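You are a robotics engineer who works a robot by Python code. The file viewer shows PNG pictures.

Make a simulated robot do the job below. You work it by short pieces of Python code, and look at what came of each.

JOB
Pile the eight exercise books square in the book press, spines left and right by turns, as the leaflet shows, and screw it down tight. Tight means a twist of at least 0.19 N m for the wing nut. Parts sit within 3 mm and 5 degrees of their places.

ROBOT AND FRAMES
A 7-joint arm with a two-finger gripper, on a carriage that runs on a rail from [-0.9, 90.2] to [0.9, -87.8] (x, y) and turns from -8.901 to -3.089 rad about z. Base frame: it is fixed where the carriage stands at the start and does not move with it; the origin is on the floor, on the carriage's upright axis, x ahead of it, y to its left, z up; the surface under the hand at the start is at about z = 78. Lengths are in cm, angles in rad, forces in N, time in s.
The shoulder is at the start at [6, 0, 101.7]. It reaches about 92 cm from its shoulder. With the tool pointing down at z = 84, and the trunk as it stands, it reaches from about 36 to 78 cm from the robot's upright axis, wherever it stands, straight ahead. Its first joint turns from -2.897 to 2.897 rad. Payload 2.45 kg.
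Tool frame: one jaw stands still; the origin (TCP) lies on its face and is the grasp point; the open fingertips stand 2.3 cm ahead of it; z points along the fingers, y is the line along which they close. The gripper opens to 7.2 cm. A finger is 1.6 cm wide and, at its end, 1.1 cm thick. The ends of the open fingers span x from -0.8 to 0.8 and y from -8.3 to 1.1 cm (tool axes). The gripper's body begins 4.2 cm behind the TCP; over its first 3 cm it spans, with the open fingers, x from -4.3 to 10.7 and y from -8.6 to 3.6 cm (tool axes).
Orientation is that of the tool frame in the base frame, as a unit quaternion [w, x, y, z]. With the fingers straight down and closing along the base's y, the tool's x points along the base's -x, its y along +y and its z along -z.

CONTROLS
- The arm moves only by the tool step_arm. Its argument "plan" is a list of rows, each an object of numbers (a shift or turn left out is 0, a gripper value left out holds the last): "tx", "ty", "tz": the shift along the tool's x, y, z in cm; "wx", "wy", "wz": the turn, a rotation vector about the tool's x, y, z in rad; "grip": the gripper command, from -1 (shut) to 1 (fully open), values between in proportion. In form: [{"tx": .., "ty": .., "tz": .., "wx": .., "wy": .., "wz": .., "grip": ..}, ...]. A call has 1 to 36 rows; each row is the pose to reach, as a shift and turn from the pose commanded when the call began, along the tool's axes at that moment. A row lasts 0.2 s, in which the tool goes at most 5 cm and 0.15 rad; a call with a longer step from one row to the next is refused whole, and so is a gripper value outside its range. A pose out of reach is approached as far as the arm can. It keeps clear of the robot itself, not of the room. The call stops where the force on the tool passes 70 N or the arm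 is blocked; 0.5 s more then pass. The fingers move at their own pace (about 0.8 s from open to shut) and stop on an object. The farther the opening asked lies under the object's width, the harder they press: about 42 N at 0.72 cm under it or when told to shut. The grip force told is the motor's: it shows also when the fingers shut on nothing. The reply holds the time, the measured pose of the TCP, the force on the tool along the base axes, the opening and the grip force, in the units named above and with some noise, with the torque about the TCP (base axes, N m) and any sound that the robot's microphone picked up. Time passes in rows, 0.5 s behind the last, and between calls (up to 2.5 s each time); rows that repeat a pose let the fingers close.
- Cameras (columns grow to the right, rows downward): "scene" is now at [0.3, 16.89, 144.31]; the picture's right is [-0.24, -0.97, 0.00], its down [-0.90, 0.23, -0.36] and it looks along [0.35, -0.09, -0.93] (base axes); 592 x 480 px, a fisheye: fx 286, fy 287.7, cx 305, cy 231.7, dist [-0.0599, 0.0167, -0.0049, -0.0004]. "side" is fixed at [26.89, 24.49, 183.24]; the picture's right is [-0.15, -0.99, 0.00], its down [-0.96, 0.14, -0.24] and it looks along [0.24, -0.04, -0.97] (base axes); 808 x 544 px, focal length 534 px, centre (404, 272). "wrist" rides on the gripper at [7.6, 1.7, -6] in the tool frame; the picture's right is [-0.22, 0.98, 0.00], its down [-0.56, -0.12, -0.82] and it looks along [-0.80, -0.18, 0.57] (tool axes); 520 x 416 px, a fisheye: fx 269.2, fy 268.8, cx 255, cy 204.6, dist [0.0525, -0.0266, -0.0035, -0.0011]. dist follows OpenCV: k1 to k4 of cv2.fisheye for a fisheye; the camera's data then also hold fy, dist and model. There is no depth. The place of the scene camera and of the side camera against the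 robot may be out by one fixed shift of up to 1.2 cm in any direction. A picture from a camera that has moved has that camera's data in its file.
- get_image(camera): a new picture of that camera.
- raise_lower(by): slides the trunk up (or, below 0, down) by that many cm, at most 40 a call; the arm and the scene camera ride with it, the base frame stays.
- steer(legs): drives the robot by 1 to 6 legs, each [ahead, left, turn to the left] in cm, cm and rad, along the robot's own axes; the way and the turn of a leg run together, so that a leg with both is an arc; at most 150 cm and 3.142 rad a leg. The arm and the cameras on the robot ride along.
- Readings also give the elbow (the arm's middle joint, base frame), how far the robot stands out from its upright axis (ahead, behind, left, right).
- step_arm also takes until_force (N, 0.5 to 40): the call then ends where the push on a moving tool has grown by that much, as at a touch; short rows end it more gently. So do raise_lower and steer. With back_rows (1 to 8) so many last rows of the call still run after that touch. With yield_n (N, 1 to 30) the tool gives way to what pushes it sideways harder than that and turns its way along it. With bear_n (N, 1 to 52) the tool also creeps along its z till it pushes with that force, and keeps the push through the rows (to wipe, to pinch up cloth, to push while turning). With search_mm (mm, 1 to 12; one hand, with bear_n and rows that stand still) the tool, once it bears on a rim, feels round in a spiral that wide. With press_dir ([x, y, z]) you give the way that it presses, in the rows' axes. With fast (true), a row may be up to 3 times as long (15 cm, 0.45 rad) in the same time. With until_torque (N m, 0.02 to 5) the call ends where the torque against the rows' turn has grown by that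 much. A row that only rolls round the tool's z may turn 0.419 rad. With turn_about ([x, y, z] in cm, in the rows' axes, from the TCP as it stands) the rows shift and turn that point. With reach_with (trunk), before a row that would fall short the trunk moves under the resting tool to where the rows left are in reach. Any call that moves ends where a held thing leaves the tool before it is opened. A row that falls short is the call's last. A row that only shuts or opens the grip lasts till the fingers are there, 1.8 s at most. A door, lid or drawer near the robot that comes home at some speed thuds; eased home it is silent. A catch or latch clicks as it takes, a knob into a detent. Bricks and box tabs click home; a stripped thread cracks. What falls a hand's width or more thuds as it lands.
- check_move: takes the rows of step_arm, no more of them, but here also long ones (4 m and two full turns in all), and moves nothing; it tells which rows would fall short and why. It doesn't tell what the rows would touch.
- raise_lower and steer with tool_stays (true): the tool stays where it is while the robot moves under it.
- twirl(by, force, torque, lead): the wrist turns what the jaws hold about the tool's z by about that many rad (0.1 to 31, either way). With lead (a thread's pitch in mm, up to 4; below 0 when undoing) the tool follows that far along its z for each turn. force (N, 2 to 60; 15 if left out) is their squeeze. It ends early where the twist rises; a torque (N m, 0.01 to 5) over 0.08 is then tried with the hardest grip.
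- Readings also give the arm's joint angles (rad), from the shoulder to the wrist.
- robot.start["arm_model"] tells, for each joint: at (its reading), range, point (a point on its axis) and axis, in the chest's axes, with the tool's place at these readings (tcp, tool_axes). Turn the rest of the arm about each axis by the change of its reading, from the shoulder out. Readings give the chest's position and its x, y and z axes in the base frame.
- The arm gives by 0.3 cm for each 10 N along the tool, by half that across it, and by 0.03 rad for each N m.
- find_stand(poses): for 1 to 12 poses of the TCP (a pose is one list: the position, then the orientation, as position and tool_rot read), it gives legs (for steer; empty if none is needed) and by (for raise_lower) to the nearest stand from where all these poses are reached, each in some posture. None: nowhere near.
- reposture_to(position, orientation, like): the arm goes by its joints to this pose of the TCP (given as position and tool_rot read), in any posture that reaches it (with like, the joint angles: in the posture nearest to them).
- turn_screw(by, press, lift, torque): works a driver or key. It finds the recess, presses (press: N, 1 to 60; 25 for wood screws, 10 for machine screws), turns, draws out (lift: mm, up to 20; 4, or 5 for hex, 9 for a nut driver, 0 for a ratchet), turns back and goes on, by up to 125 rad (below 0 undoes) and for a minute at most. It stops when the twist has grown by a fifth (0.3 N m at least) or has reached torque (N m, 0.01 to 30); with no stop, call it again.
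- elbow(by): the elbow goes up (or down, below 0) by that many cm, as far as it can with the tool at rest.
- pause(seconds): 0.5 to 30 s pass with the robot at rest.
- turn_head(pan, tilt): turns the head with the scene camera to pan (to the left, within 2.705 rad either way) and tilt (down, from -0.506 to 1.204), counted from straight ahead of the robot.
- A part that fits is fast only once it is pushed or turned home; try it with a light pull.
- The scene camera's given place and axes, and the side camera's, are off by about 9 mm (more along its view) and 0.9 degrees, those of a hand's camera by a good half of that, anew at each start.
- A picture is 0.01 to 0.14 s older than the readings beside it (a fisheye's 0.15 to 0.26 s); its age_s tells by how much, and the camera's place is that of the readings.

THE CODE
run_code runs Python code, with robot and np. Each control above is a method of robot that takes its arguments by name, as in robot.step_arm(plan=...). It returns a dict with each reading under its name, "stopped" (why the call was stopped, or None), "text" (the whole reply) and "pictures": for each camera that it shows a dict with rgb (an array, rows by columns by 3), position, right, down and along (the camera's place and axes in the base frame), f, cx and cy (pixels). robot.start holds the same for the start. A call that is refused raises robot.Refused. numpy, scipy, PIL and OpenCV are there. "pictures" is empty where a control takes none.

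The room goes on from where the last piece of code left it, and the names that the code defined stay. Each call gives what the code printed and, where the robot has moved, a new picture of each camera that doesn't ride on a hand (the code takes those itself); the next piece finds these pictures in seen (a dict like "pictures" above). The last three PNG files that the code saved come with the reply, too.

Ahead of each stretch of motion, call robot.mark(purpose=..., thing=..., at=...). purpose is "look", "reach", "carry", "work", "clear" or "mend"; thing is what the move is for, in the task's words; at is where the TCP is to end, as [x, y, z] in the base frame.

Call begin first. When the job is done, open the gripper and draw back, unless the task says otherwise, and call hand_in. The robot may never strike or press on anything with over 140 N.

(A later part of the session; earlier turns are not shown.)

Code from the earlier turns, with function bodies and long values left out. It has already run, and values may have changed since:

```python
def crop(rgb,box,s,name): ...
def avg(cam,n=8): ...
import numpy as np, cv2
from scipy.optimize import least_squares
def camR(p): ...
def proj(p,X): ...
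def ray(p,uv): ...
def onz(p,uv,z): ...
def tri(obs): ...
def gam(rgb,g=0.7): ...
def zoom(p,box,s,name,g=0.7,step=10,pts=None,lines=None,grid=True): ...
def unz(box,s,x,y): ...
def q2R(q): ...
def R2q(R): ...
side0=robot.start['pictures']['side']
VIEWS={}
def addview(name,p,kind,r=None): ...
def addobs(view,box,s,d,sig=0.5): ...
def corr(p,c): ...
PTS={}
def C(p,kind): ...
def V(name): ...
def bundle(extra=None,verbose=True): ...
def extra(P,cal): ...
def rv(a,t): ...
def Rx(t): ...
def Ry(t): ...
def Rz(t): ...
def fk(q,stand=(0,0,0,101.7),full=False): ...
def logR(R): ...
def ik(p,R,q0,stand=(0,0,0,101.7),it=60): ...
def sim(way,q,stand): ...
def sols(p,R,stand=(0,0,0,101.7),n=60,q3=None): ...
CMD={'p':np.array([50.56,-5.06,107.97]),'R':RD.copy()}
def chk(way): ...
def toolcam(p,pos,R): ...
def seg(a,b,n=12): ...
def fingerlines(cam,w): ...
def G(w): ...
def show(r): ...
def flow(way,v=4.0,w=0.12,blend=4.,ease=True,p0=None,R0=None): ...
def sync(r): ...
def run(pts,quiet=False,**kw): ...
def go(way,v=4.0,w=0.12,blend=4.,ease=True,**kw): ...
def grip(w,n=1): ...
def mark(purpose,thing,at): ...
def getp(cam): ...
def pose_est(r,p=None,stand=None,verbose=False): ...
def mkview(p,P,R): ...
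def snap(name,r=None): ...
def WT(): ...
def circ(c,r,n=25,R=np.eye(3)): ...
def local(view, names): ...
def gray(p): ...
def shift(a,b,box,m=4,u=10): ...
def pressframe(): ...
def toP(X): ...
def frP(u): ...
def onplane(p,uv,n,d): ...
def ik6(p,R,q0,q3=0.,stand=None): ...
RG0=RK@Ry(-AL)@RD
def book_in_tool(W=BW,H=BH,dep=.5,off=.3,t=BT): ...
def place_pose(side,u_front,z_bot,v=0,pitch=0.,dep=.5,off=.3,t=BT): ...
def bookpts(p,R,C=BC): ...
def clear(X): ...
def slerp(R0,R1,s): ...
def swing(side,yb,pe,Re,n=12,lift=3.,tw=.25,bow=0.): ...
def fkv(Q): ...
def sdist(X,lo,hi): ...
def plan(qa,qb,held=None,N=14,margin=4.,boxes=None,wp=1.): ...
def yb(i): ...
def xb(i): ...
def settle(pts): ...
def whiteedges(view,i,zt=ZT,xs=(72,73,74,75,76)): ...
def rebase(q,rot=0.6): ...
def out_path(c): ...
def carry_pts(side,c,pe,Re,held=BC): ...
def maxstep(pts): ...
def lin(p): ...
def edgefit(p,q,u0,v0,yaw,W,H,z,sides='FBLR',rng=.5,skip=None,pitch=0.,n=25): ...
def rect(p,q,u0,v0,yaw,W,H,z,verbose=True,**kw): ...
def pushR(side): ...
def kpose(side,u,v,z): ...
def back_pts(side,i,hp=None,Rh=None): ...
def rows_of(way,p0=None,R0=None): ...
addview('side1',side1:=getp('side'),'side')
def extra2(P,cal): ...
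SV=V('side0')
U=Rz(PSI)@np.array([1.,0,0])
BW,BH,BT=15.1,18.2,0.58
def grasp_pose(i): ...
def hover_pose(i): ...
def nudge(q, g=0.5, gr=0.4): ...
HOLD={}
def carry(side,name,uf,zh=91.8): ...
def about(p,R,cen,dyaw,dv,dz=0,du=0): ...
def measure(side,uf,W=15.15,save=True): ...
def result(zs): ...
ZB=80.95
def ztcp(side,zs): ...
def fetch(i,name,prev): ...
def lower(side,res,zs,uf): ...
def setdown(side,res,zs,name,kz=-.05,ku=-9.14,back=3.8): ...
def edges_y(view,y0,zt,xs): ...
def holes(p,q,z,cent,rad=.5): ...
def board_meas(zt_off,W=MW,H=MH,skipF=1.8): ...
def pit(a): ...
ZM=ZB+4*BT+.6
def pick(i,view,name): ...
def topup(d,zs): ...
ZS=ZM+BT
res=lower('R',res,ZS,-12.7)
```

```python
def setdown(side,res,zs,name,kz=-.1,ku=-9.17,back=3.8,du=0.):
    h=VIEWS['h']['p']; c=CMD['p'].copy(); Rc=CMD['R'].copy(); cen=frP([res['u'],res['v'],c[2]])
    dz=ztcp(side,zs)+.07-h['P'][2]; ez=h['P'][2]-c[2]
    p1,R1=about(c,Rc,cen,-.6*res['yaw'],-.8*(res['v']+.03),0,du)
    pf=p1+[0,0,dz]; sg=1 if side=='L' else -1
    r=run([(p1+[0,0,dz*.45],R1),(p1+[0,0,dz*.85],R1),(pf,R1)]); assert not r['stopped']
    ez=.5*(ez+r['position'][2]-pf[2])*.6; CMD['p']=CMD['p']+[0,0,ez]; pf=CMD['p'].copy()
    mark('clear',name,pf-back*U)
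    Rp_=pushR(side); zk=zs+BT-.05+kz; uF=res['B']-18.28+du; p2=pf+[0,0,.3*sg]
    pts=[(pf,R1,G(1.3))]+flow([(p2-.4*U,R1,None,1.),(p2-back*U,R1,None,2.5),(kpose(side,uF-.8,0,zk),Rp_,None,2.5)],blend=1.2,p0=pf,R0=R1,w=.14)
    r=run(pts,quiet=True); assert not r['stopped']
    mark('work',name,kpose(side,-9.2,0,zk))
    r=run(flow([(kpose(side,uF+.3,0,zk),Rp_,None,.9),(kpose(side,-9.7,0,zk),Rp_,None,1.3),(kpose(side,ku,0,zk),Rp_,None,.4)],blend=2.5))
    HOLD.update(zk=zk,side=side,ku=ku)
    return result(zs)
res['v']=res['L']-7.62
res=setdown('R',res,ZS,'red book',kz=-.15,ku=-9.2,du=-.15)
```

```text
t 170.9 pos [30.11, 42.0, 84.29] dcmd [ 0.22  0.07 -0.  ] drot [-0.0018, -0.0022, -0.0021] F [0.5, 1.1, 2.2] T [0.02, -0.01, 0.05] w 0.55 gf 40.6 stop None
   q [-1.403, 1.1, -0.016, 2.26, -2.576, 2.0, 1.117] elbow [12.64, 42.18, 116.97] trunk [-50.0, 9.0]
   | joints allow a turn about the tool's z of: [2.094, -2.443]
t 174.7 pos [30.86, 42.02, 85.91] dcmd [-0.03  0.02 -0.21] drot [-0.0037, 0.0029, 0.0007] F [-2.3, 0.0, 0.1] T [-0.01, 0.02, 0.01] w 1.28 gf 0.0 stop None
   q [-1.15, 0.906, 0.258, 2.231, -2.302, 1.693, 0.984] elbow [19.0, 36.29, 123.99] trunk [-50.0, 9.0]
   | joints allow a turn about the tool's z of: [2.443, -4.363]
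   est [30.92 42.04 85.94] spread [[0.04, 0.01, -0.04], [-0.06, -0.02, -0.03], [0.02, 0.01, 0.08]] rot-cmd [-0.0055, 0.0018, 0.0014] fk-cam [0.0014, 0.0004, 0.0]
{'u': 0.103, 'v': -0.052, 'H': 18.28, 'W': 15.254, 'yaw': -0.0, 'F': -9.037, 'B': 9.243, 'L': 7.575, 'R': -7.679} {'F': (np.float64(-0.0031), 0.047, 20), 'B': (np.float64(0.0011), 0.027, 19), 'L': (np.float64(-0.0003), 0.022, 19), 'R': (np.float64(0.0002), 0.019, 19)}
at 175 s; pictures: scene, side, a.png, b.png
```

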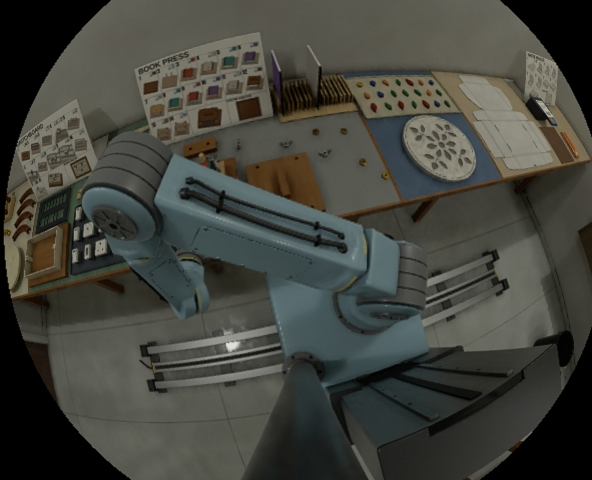

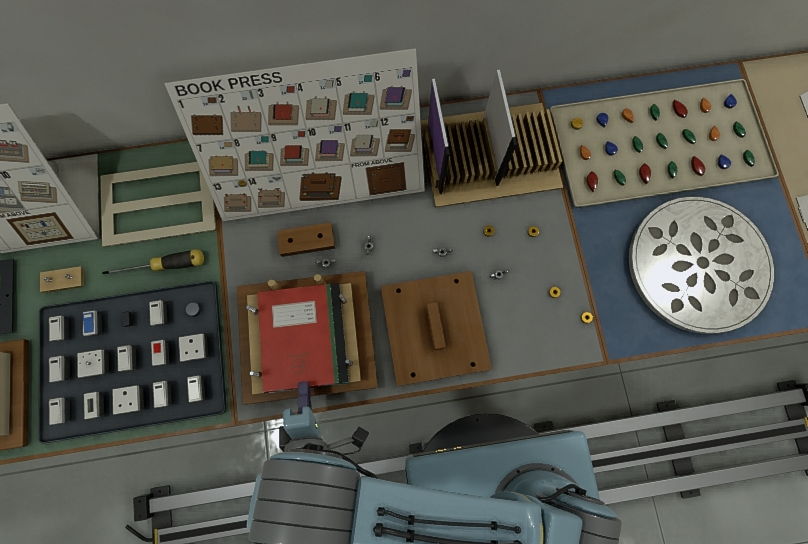

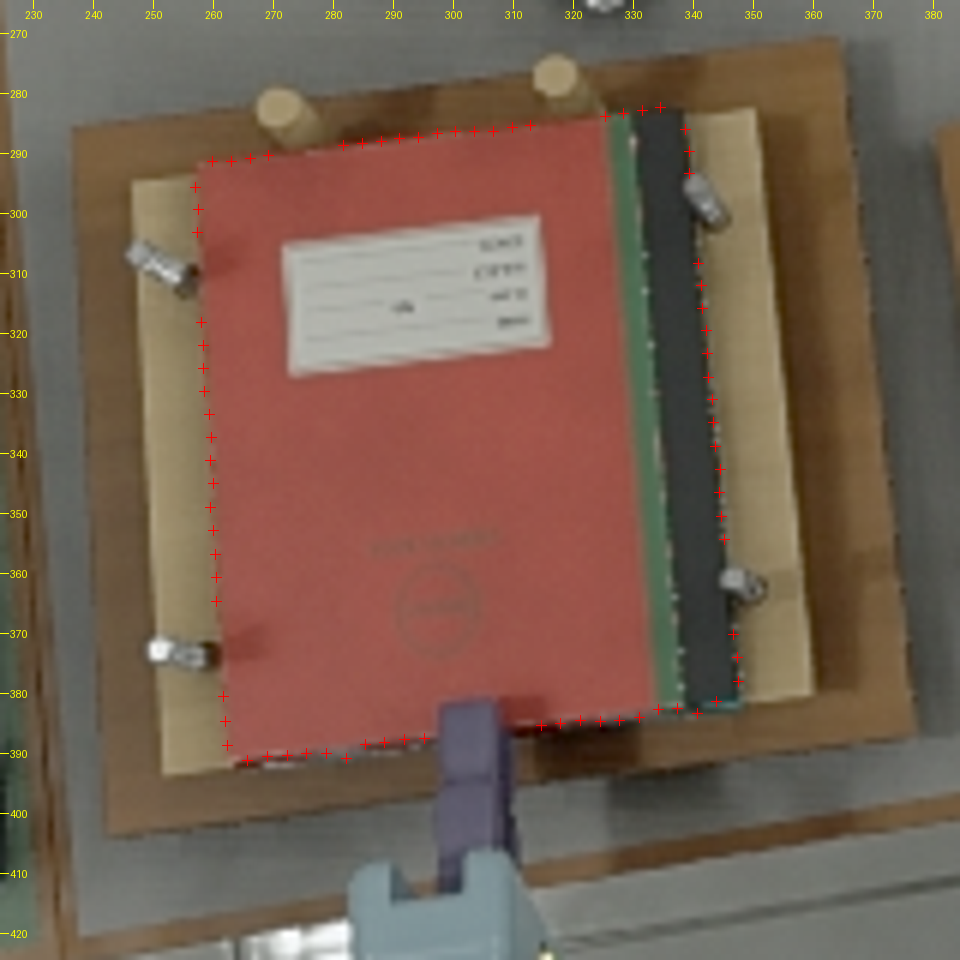

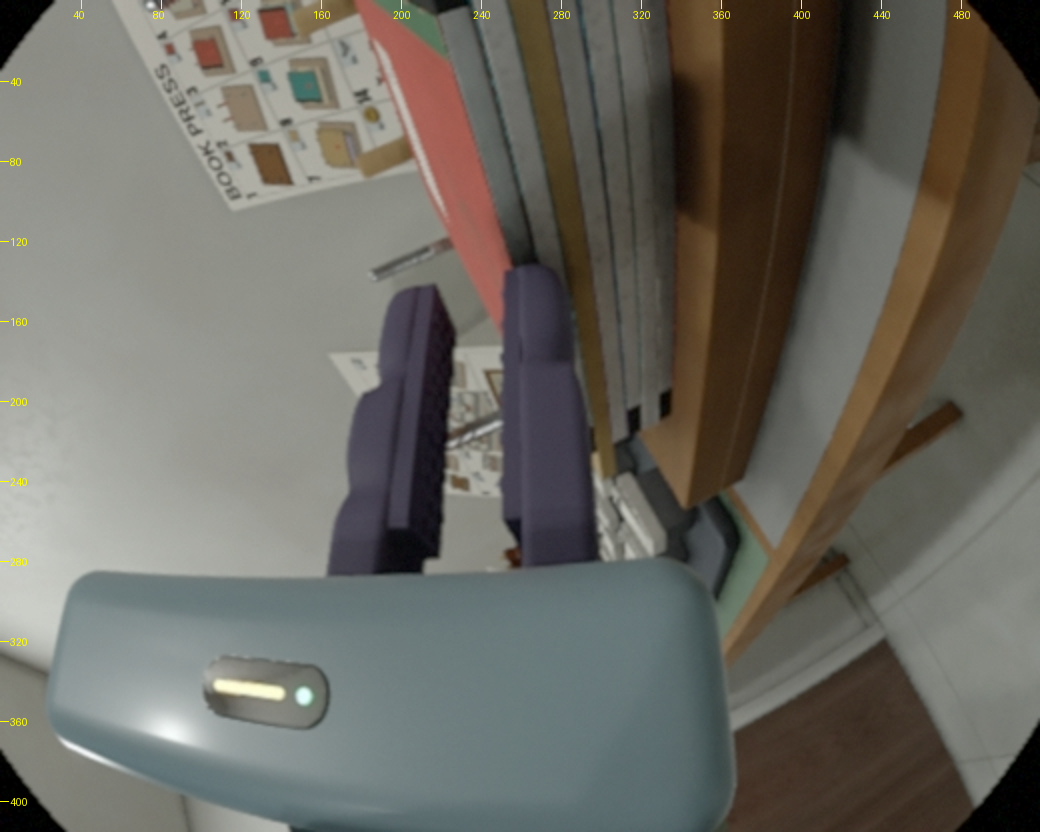

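```python
sd=getp('side')
def disc(p,q,c,r0=.63):
    g=p['rgb'].astype(np.float32).sum(2); c=np.array(c,float)
    for it in range(3):
        P_=[]
        for a in np.linspace(0,2*np.pi,32,endpoint=False):
            rs=np.linspace(r0-.35,r0+.35,71); d=np.array([np.cos(a),np.sin(a),0]); uv=proj(q,c+rs[:,None]*d).astype(np.float32)
            v=cv2.remap(g,uv[None,:,0],uv[None,:,1],cv2.INTER_CUBIC)[0]; gr=np.gradient(cv2.GaussianBlur(v[None],(0,0),2)[0]); P_.append(c+rs[gr.argmin()]*d)
        P_=np.array(P_); f=least_squares(lambda x:np.hypot(P_[:,0]-x[0],P_[:,1]-x[1])-x[2],[c[0],c[1],r0],loss='cauchy',f_scale=.04); c[:2]=f.x[:2]
    return c,f.x[2]
print(PTS['PRt'])
for nm,im in (('early',side1),('now',sd)):
    for k in('HL','HR'):
        c,rr=disc(im,SV,[PTS[k][0],PTS[k][1],PTS['PRt'][2]]); print(nm,k,(toP(c)-toP(PTS[k]))[:2],round(rr,2))
```

```text
[51.98 37.27 87.6 ]
early HL [0.06 0.2 ] 0.63
early HR [-0.09  0.12] 0.63
now HL [0.14 0.13] 0.63
now HR [0.1  0.08] 0.64
at 175 s; pictures: none, as the robot has not moved
```

```python
nudge(VIEWS['h']['p'],.5,.4)
fetch(1,'purple book','R')
pick(1,'v1','purple book')
res=carry('L','purple book',-12.85)
```

```text
plan: len 58 cm, turn 1.98 rad, min q6 1.21, clear {'rack': 2.1, 'press': 2.2, 'plate': 9.4, 'leaf': -1.5, 'table': 6.8, 'chest': 6.0}
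18 every row is in reach
t 178.5 pos [74.71, 11.93, 100.83] dcmd [-0.05  0.08  0.33] drot [0.0026, 0.0037, 0.0023] F [0.5, -0.8, -0.6] T [-0.01, -0.01, -0.01] w 1.28 gf 0.0 stop None
   q [0.122, 0.922, 0.532, 1.005, -0.873, 1.326, -0.023] elbow [39.89, 2.73, 123.41] trunk [-50.0, 9.0]
   | joints allow a turn about the tool's z of: [4.538, -2.967]
   est [ 74.75  11.9  100.83] spread [[0.04, -0.08, 0.04], [-0.04, 0.03, -0.0], [0.01, 0.05, -0.04]] rot-cmd [0.0015, 0.0027, 0.0006] fk-cam [-0.0011, -0.0022, -0.0014]
book y 11.216090066069507 model 11.146090066069506 tcp [ 74.75  11.9  100.83]
t 180.1 pos [75.42, 11.44, 96.22] dcmd [-0.17 -0.06 -0.16] drot [-0.0029, -0.0063, -0.0023] F [-0.8, -0.2, 0.8] T [-0.03, -0.02, -0.01] w 0.57 gf 40.9 stop None
   q [0.127, 0.974, 0.518, 1.042, -0.864, 1.215, 0.031] elbow [41.58, 2.21, 121.58] trunk [-50.0, 9.0]
   | joints allow a turn about the tool's z of: [4.014, -3.142]
   est [75.39 11.47 96.28] spread [[0.04, -0.06, 0.04], [0.03, -0.03, -0.06], [-0.07, 0.09, 0.01]] rot-cmd [-0.0012, -0.0056, 0.0011] fk-cam [-0.0005, -0.0005, -0.0009]
{'off': np.float64(0.5500298650557767), 'dep': np.float64(0.6744553553225074), 'yaw': np.float64(-0.00022094333379612746), 'zk': 84.82999999999998, 'side': 'R', 'ku': -9.2}
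plan: len 45 cm, turn 4.29 rad, min q6 0.88, clear {'rack': 2.1, 'press': 2.8, 'plate': 3.4, 'leaf': 4.8, 'table': 4.3, 'chest': 13.8}
37 every row is in reach
t 187.7 pos [30.01, 42.49, 91.86] dcmd [-0.   -0.08 -0.52] drot [0.0007, -0.0031, -0.004] F [-0.5, -0.1, -1.3] T [0.0, 0.06, 0.0] w 0.57 gf 41.3 stop None
   q [-1.321, 0.915, 0.119, 2.105, -2.224, 2.058, -2.386] elbow [14.14, 38.58, 123.22] trunk [-50.0, 9.0]
   | joints allow a turn about the tool's z of: [5.76, -0.698]
   est [30.11 42.52 91.93] spread [[0.05, -0.02, -0.03], [-0.1, -0.03, -0.07], [0.05, 0.05, 0.1]] rot-cmd [-0.001, -0.0014, -0.0018] fk-cam [-0.0008, 0.0007, -0.0001]
{'u': -3.76, 'v': 0.156, 'H': 18.398, 'W': 15.27, 'yaw': 0.004, 'F': -12.959, 'B': 5.439, 'L': 7.791, 'R': -7.479} {'F': (np.float64(-0.0122), 0.111, 18), 'B': (np.float64(0.0054), 0.01, 25), 'L': (np.float64(0.0031), 0.02, 25), 'R': (np.float64(0.0044), 0.013, 25)}
at 188 s; pictures: scene, side, c.png, a.png, b.png
```

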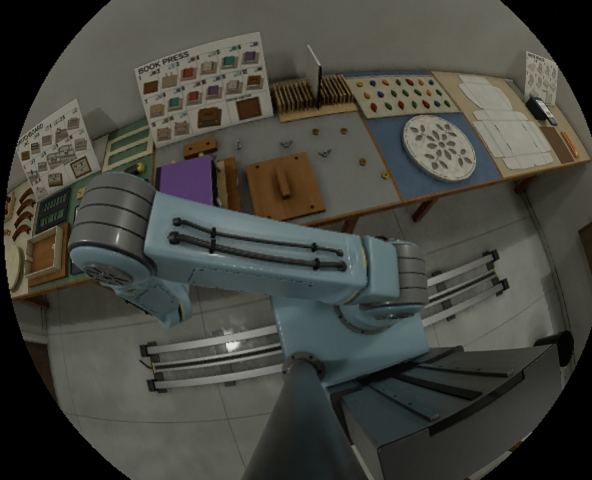

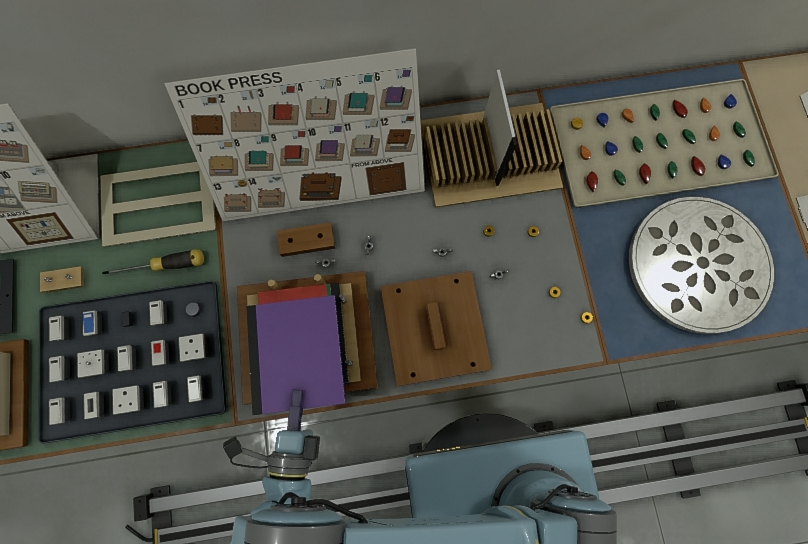

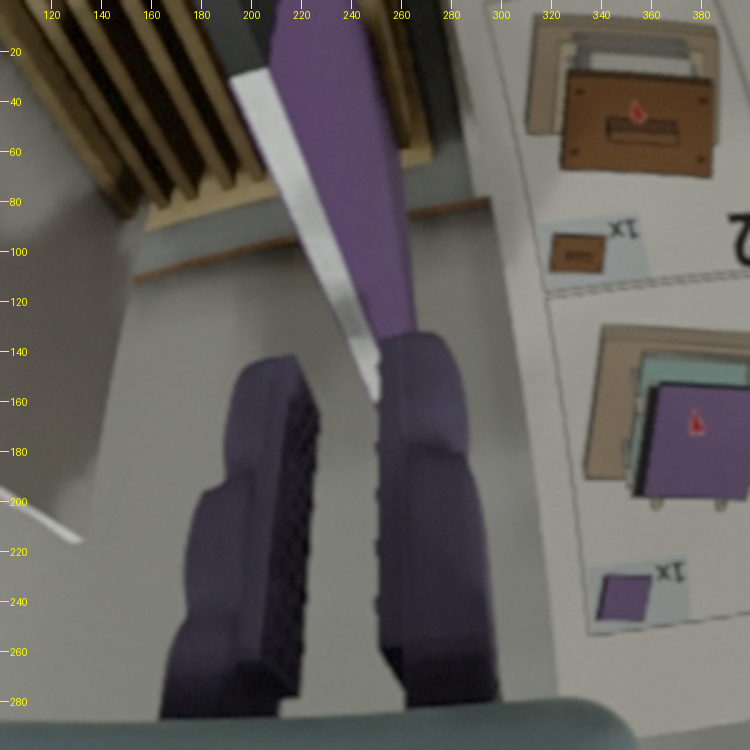

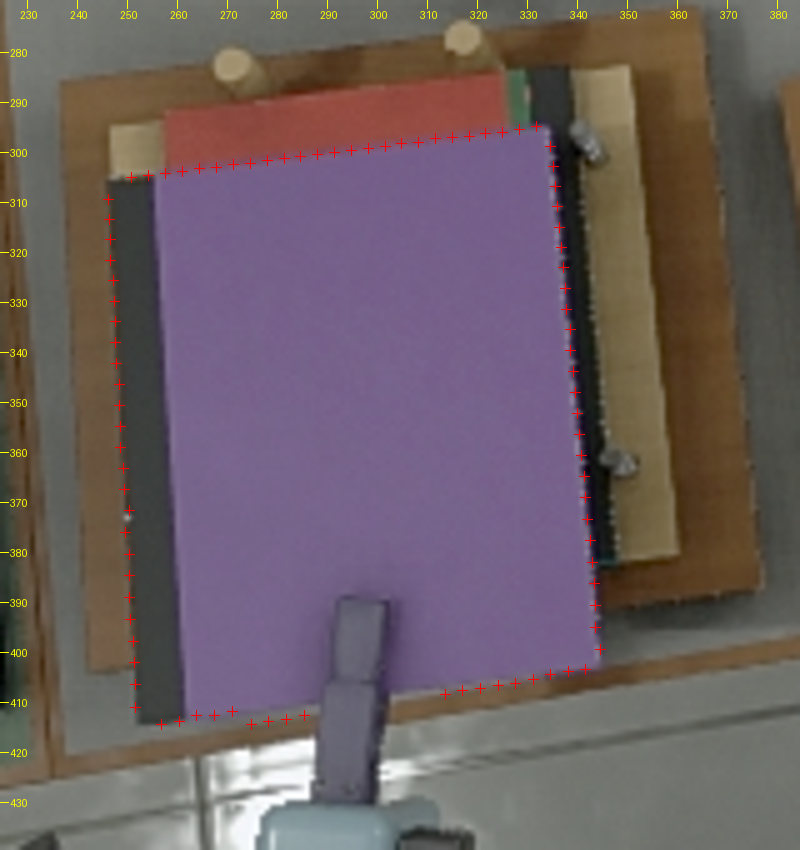

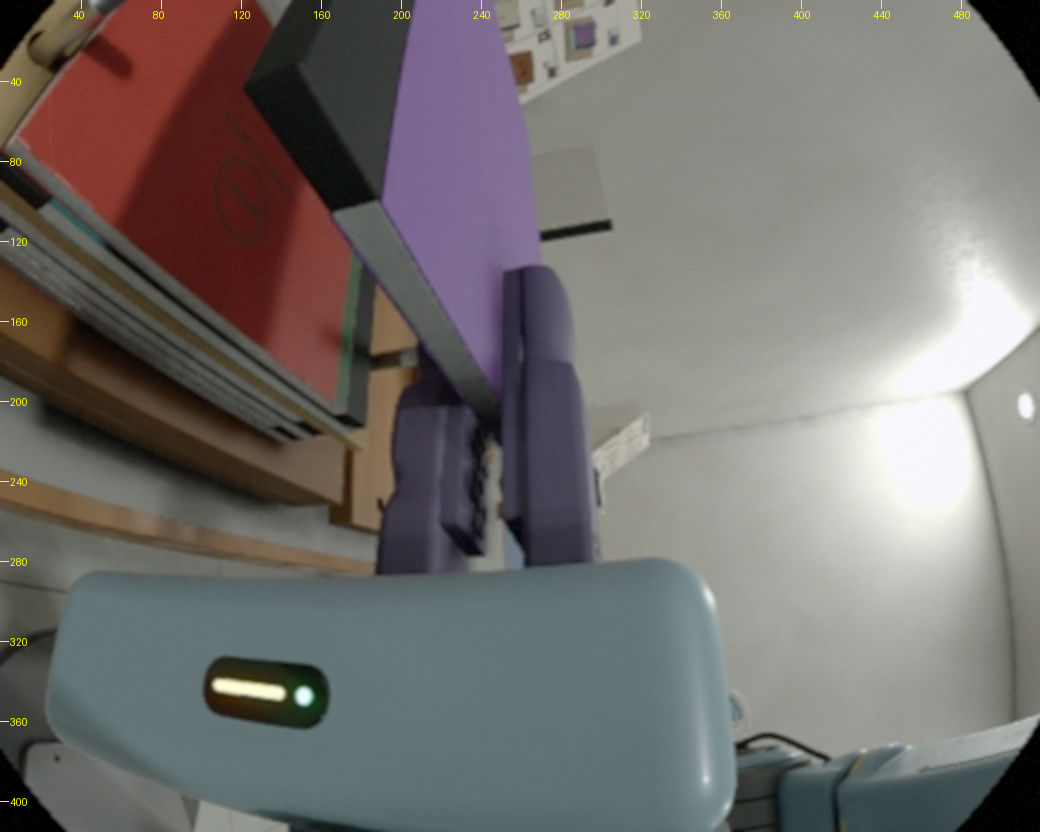

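```python
print('leaflet',shift(side0,getp('side'),(395,42,425,70)),shift(side0,getp('side'),(405,175,428,197)))
CMD['p']=CMD['p']+[0,0,-.15]
ZS=ZM+2*BT
res=lower('L',res,ZS,-12.95)
if abs(res['W']-15.22)>.15: res['v']=res['L']-7.62
assert abs(res['v'])<.35 and abs(res['yaw'])<.02
res=setdown('L',res,ZS,'purple book',kz=-.15,ku=-9.15)
```

```text
leaflet (0.981, array([0.1, 0. ])) (0.994, array([0., 0.]))
t 189.0 pos [30.5, 42.4, 86.22] dcmd [0.43 0.02 0.01] drot [0.0031, 0.0006, 0.0002] F [0.5, 0.0, -1.2] T [0.0, 0.1, 0.0] w 0.57 gf 40.3 stop None
   q [-1.302, 1.058, 0.129, 2.051, -2.253, 2.077, -2.306] elbow [15.43, 40.75, 118.25] trunk [-50.0, 9.0]
   | joints allow a turn about the tool's z of: [5.76, -0.873]
   est [30.5  42.4  86.26] spread [[0.02, -0.05, 0.0], [0.0, -0.0, -0.04], [-0.02, 0.05, 0.03]] rot-cmd [0.0014, -0.0007, -0.0016] fk-cam [0.0009, -0.0004, 0.0004]
{'u': -3.696, 'v': 0.079, 'H': 18.674, 'W': 15.259, 'yaw': 0.003, 'F': -13.033, 'B': 5.642, 'L': 7.709, 'R': -7.551} {'F': (np.float64(0.0388), 0.024, 18), 'B': (np.float64(0.0017), 0.021, 25), 'L': (np.float64(0.0027), 0.024, 25), 'R': (np.float64(0.0042), 0.021, 25)}
t 189.9 pos [30.21, 42.23, 85.76] dcmd [ 0.14 -0.08  0.13] drot [0.0031, 0.0006, 0.0023] F [0.5, -0.2, -1.5] T [0.04, 0.07, 0.03] w 0.57 gf 40.8 stop None
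   q [-1.306, 1.073, 0.129, 2.049, -2.251, 2.079, -2.293] elbow [15.31, 41.04, 117.73] trunk [-50.0, 9.0]
   | joints allow a turn about the tool's z of: [5.76, -0.873]
t 193.5 pos [31.56, 41.83, 88.1] dcmd [ 0.1  -0.15 -0.01] drot [-0.002, -0.0042, -0.0067] F [-1.0, -0.1, 0.2] T [0.01, 0.03, 0.0] w 1.29 gf 0.2 stop None
   q [-1.068, 0.866, 0.346, 2.243, -2.337, 1.765, -2.244] elbow [20.83, 34.62, 125.32] trunk [-50.0, 9.0]
   | joints allow a turn about the tool's z of: [5.76, -1.047]
   est [31.54 41.92 88.08] spread [[-0.04, 0.0, -0.01], [0.02, -0.09, 0.02], [0.02, 0.08, -0.01]] rot-cmd [-0.0021, -0.0039, -0.0054] fk-cam [-0.0022, 0.0, 0.0002]
{'u': 0.031, 'v': -0.235, 'H': 18.31, 'W': 15.203, 'yaw': -0.004, 'F': -9.124, 'B': 9.186, 'L': 7.367, 'R': -7.836} {'F': (np.float64(0.0025), 0.077, 20), 'B': (np.float64(-0.0055), 0.01, 19), 'L': (np.float64(-0.003), 0.021, 19), 'R': (np.float64(-0.0045), 0.033, 19)}
at 194 s; pictures: scene, side, a.png, b.png
```

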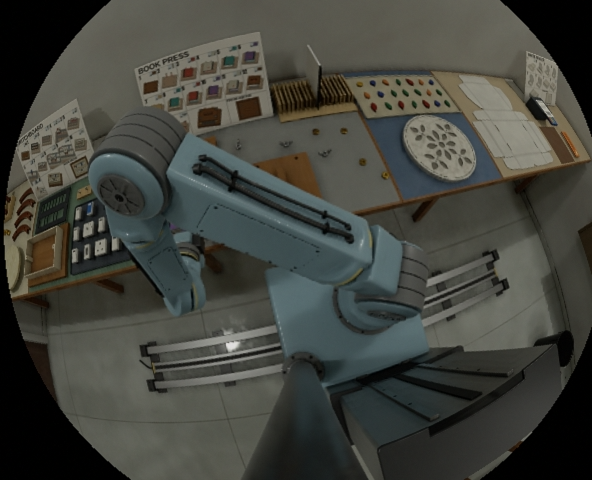

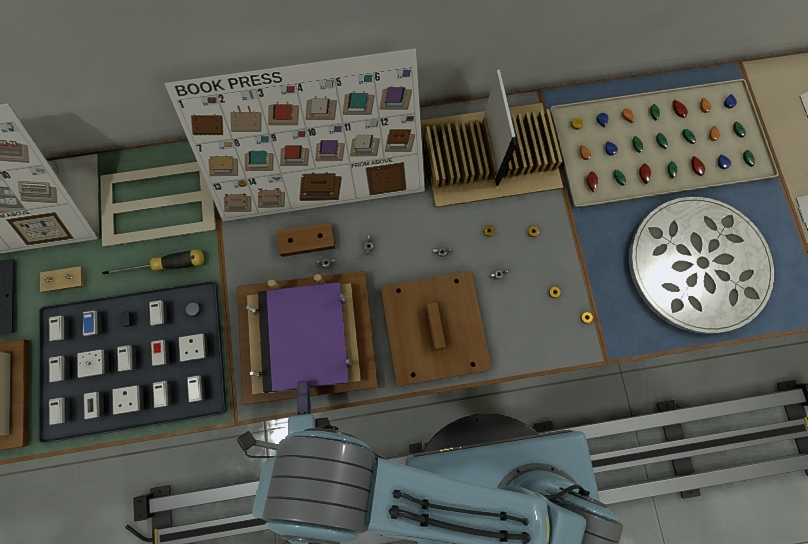

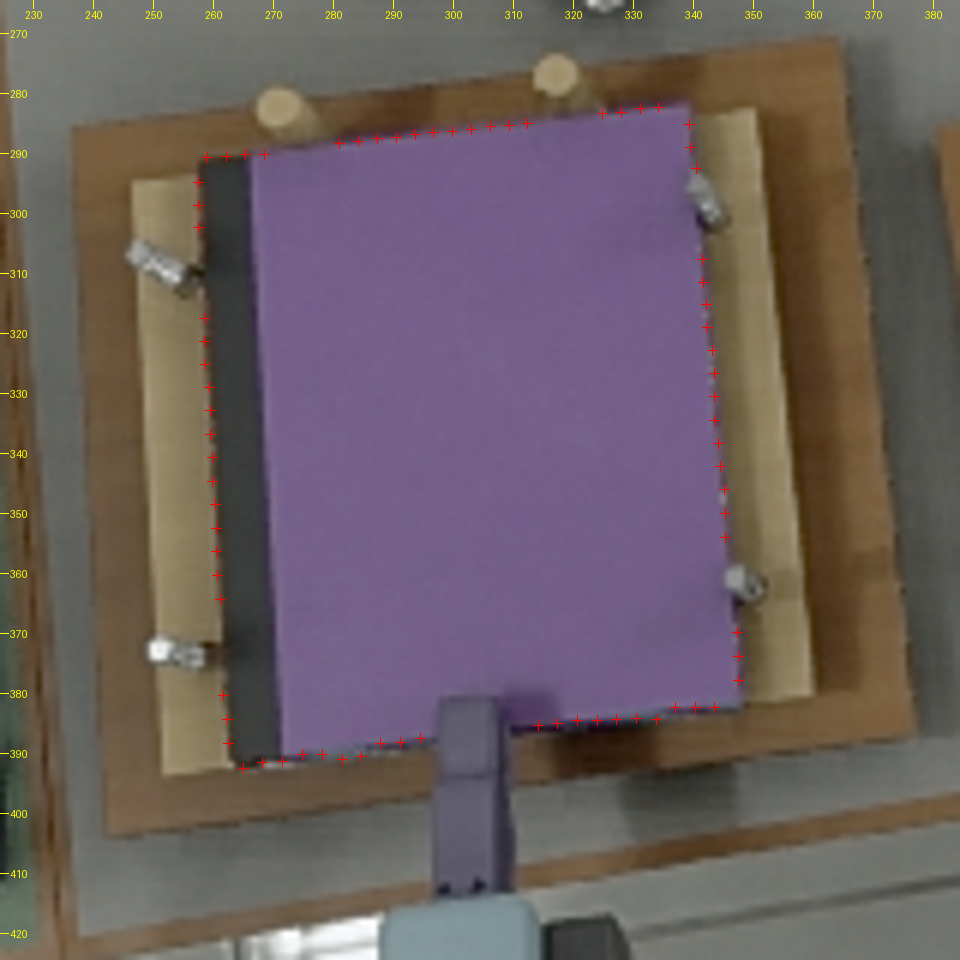

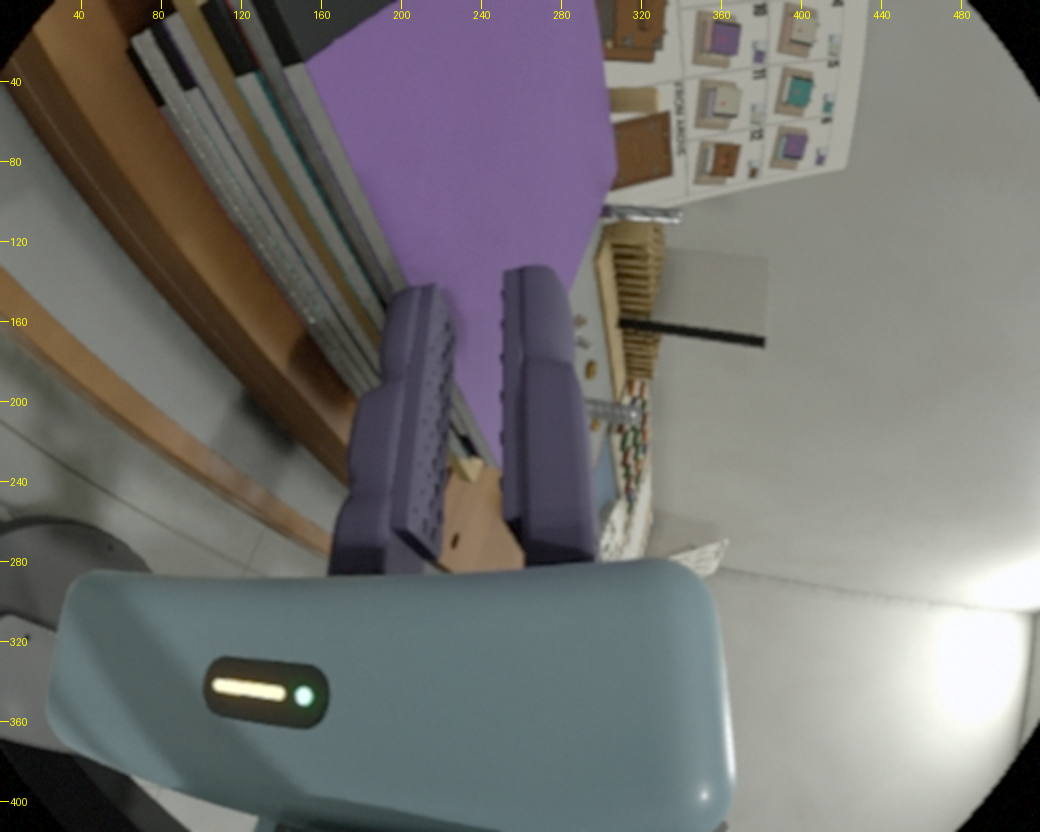

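```python
h=VIEWS['h']['p']; q=V('h')
zoom(h,(50,0,190,80),10,'a.png',step=10,g=.55)
```

```text
at 194 s; pictures: a.png
```

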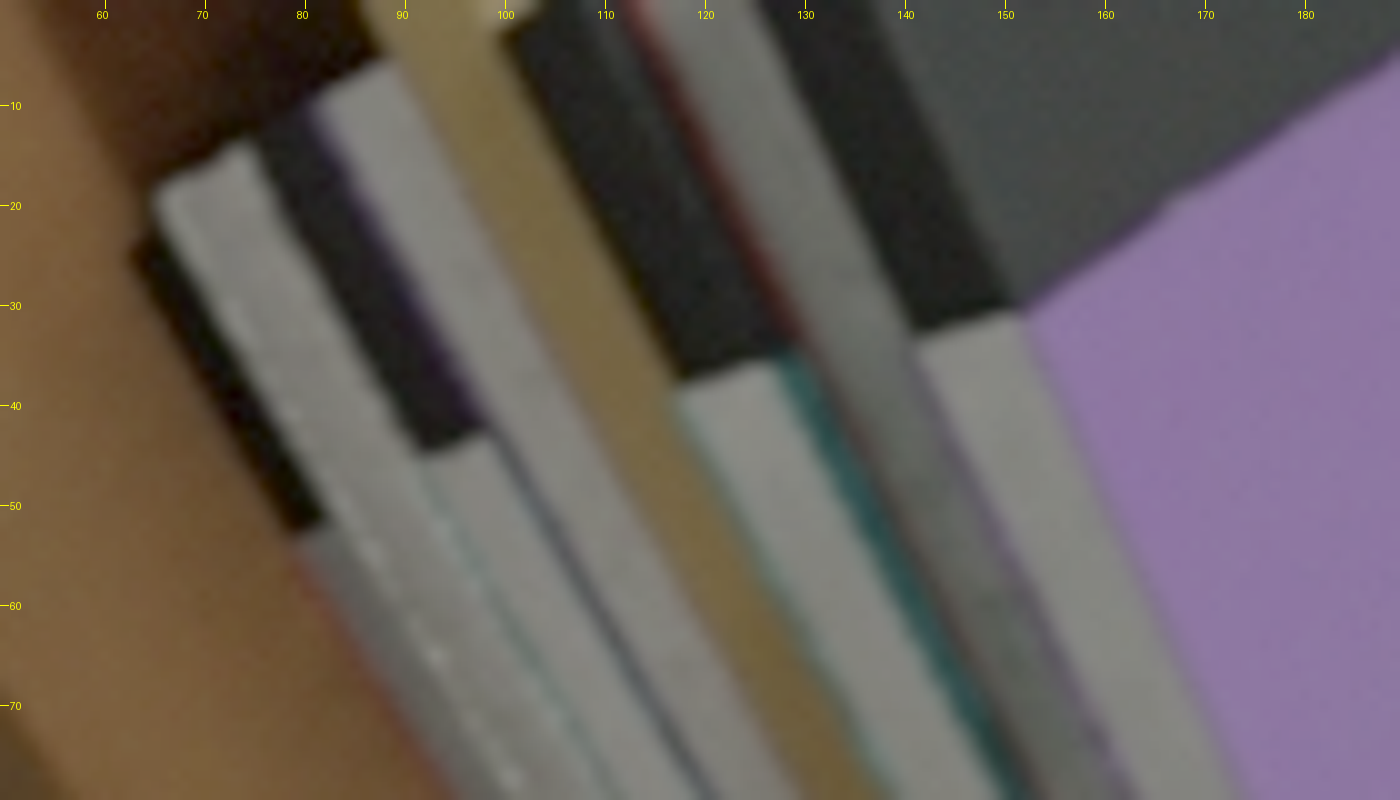

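```python
for nm,(x,y),z in (('red1',(305,530),ZB+.5*BT),('teal3',(458,445),ZB+2.5*BT),('teal5',(728,372),ZM+.5*BT),('purple7',(968,324),ZM+2.5*BT)):
    uv=unz((50,0),10,x,y); print(nm,toP(onz(q,uv,z)),toP(onplane(q,uv,U,U@frP([-9.13,0,0]))))
```

```text
red1 [-9.05  5.87 81.24] [-9.13  5.89 81.37]
teal3 [-9.    5.95 82.4 ] [-9.13  5.98 82.58]
teal5 [-9.15  5.89 84.16] [-9.13  5.89 84.14]
purple7 [-9.19  5.81 85.32] [-9.13  5.79 85.26]
at 194 s; pictures: none, as the robot has not moved
```

```python
nudge(VIEWS['h']['p'],.5,.4)
fetch(5,'grey book','L')
pick(5,'v5','grey book')
res=carry('R','grey book',-12.9)
```

```text
plan: len 64 cm, turn 4.48 rad, min q6 1.20, clear {'rack': 2.1, 'press': 2.4, 'plate': 14.2, 'leaf': 3.0, 'table': 6.6, 'chest': 11.6}
35 every row is in reach
t 200.8 pos [74.72, -0.19, 100.37] dcmd [-0.1  -0.03 -0.13] drot [0.0028, -0.0003, 0.0003] F [-0.1, 0.9, 0.3] T [-0.01, -0.03, 0.0] w 1.29 gf 0.0 stop None
   q [0.328, 0.929, 0.579, 1.025, -0.871, 1.304, -0.187] elbow [38.96, -4.41, 123.2] trunk [-50.0, 9.0]
   | joints allow a turn about the tool's z of: [4.712, -2.793]
   est [ 74.76  -0.13 100.4 ] spread [[0.06, -0.04, 0.04], [-0.04, -0.06, -0.03], [-0.02, 0.11, -0.01]] rot-cmd [0.002, -0.0007, 0.0008] fk-cam [-0.0001, -0.0012, 0.0001]
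book y -0.8635026789115906 model -0.8635026789115906 tcp [ 74.76  -0.13 100.4 ]
t 202.5 pos [75.68, -0.54, 96.37] dcmd [ 0.02 -0.01 -0.01] drot [0.0028, -0.0003, 0.0003] F [0.3, -0.6, -1.0] T [-0.01, 0.0, -0.03] w 0.55 gf 40.8 stop None
   q [0.335, 0.997, 0.597, 1.019, -0.902, 1.246, -0.15] elbow [40.47, -4.98, 120.99] trunk [-50.0, 9.0]
   | joints allow a turn about the tool's z of: [4.189, -2.967]
   est [75.73 -0.53 96.45] spread [[0.03, -0.02, 0.06], [-0.05, -0.01, -0.08], [0.02, 0.02, 0.02]] rot-cmd [0.0008, -0.0017, 0.0005] fk-cam [0.0033, -0.0011, 0.0003]
{'off': np.float64(0.27107197206116496), 'dep': np.float64(0.5022944582701712), 'yaw': np.float64(-0.00022094333379612746), 'zk': 85.40999999999998, 'side': 'L', 'ku': -9.15}
plan: len 53 cm, turn 2.39 rad, min q6 0.88, clear {'rack': 2.1, 'press': 3.0, 'plate': 5.2, 'leaf': 9.3, 'table': 5.3, 'chest': 7.3}
24 every row is in reach
t 207.5 pos [29.72, 41.57, 91.77] dcmd [-0.05 -0.19 -0.03] drot [0.0009, 0.0011, -0.0014] F [-0.3, 0.9, -0.1] T [-0.01, 0.06, 0.02] w 0.55 gf 41.3 stop None
   q [-1.302, 0.887, 0.11, 2.363, -2.639, 2.08, 0.935] elbow [14.46, 37.66, 124.24] trunk [-50.0, 9.0]
   | joints allow a turn about the tool's z of: [2.269, -2.967]
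   est [29.8  41.63 91.82] spread [[-0.01, 0.03, 0.02], [-0.08, -0.06, -0.05], [0.08, 0.03, 0.02]] rot-cmd [0.0021, 0.0017, -0.0015] fk-cam [-0.0007, 0.0004, 0.0011]
{'u': -3.838, 'v': -0.388, 'H': 18.285, 'W': 15.202, 'yaw': -0.002, 'F': -12.98, 'B': 5.305, 'L': 7.213, 'R': -7.989} {'F': (np.float64(-0.0024), 0.013, 18), 'B': (np.float64(-0.0031), 0.018, 25), 'L': (np.float64(-0.0022), 0.022, 25), 'R': (np.float64(0.0004), 0.018, 25)}
at 208 s; pictures: scene, side, c.png, a.png, b.png
```

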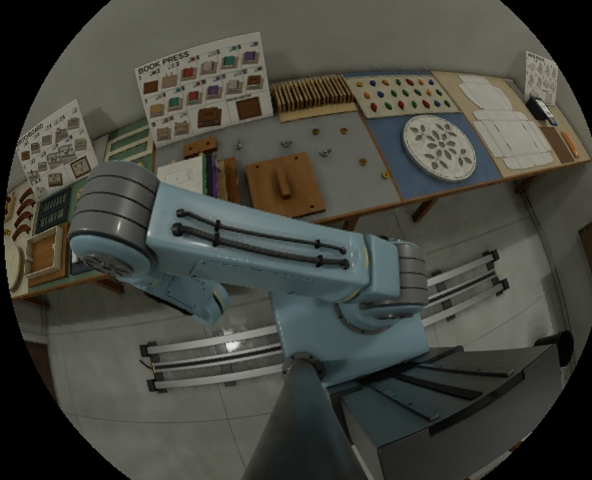

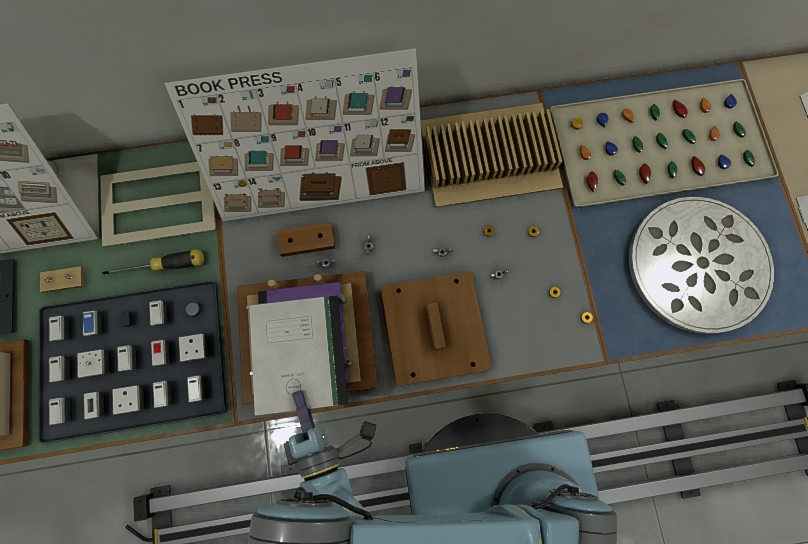

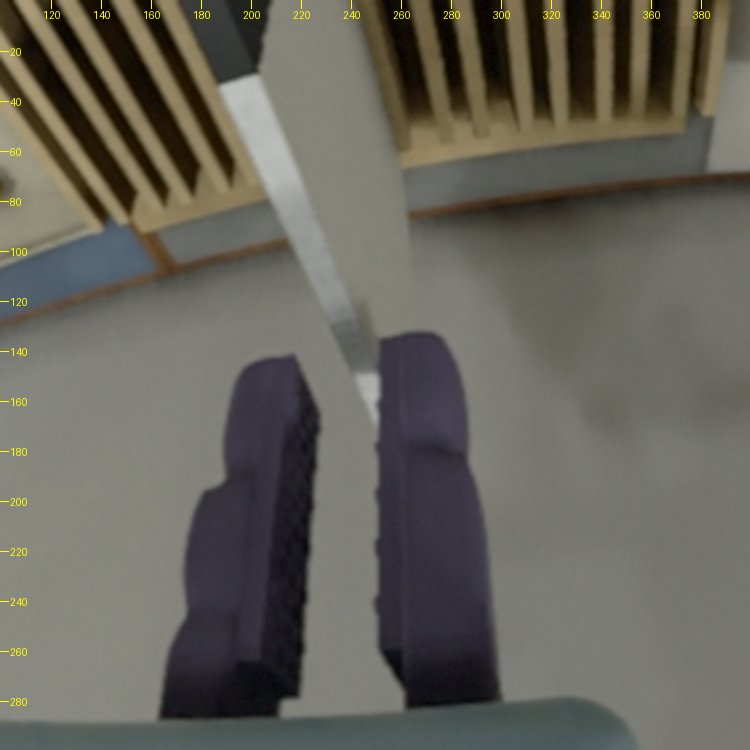

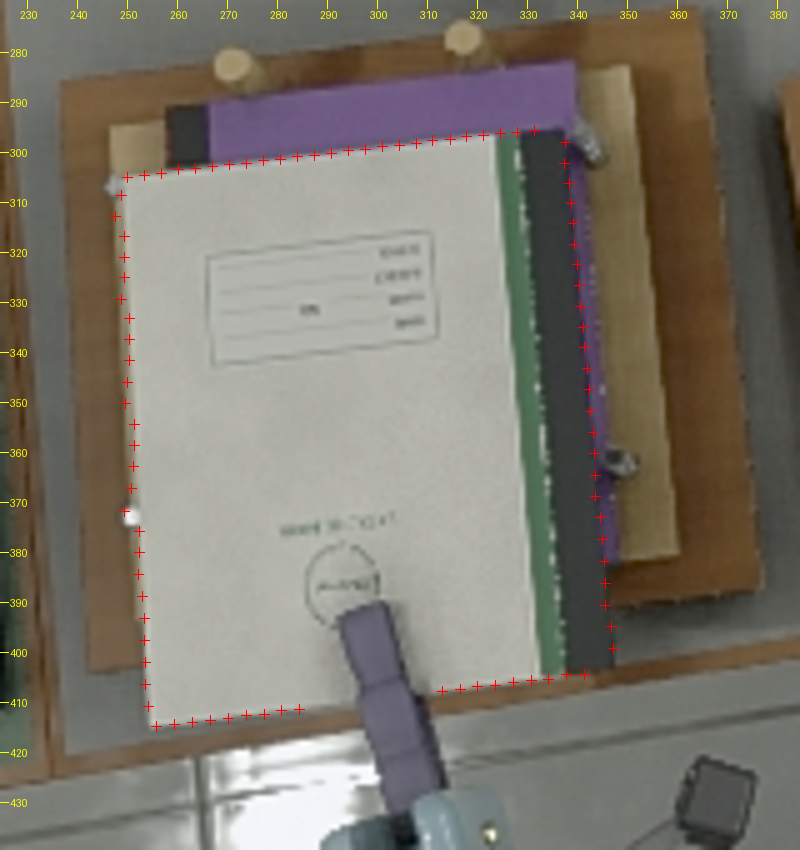

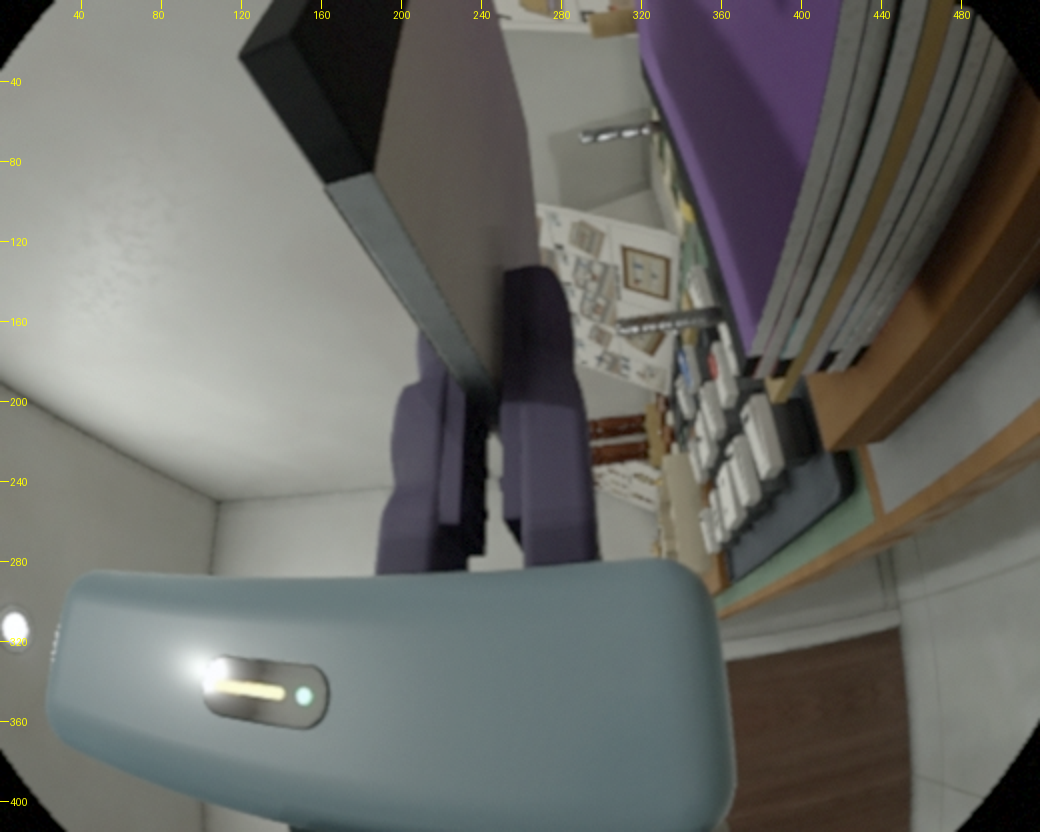

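```python
ZS=ZM+3*BT
res=lower('R',res,ZS,-12.9)
```

```text
t 209.0 pos [29.66, 42.06, 86.03] dcmd [-0.21  0.02 -0.18] drot [0.0016, 0.0042, -0.0037] F [-0.5, 0.1, -0.6] T [-0.01, 0.06, -0.02] w 0.55 gf 40.9 stop None
   q [-1.37, 1.045, 0.03, 2.288, -2.599, 2.037, 1.061] elbow [13.15, 41.17, 118.92] trunk [-50.0, 9.0]
   | joints allow a turn about the tool's z of: [2.094, -2.618]
   est [29.78 42.06 86.1 ] spread [[0.06, -0.02, 0.06], [-0.12, 0.0, -0.07], [0.06, 0.02, 0.01]] rot-cmd [0.0001, 0.0025, -0.0045] fk-cam [0.0009, 0.0014, 0.0015]
{'u': -3.831, 'v': -0.134, 'H': 18.303, 'W': 15.4, 'yaw': -0.006, 'F': -12.983, 'B': 5.32, 'L': 7.566, 'R': -7.834} {'F': (np.float64(-0.0055), 0.013, 18), 'B': (np.float64(-0.006), 0.018, 25), 'L': (np.float64(-0.0069), 0.019, 25), 'R': (np.float64(-0.0152), 0.042, 25)}
at 209 s; pictures: scene, side, a.png, b.png
```

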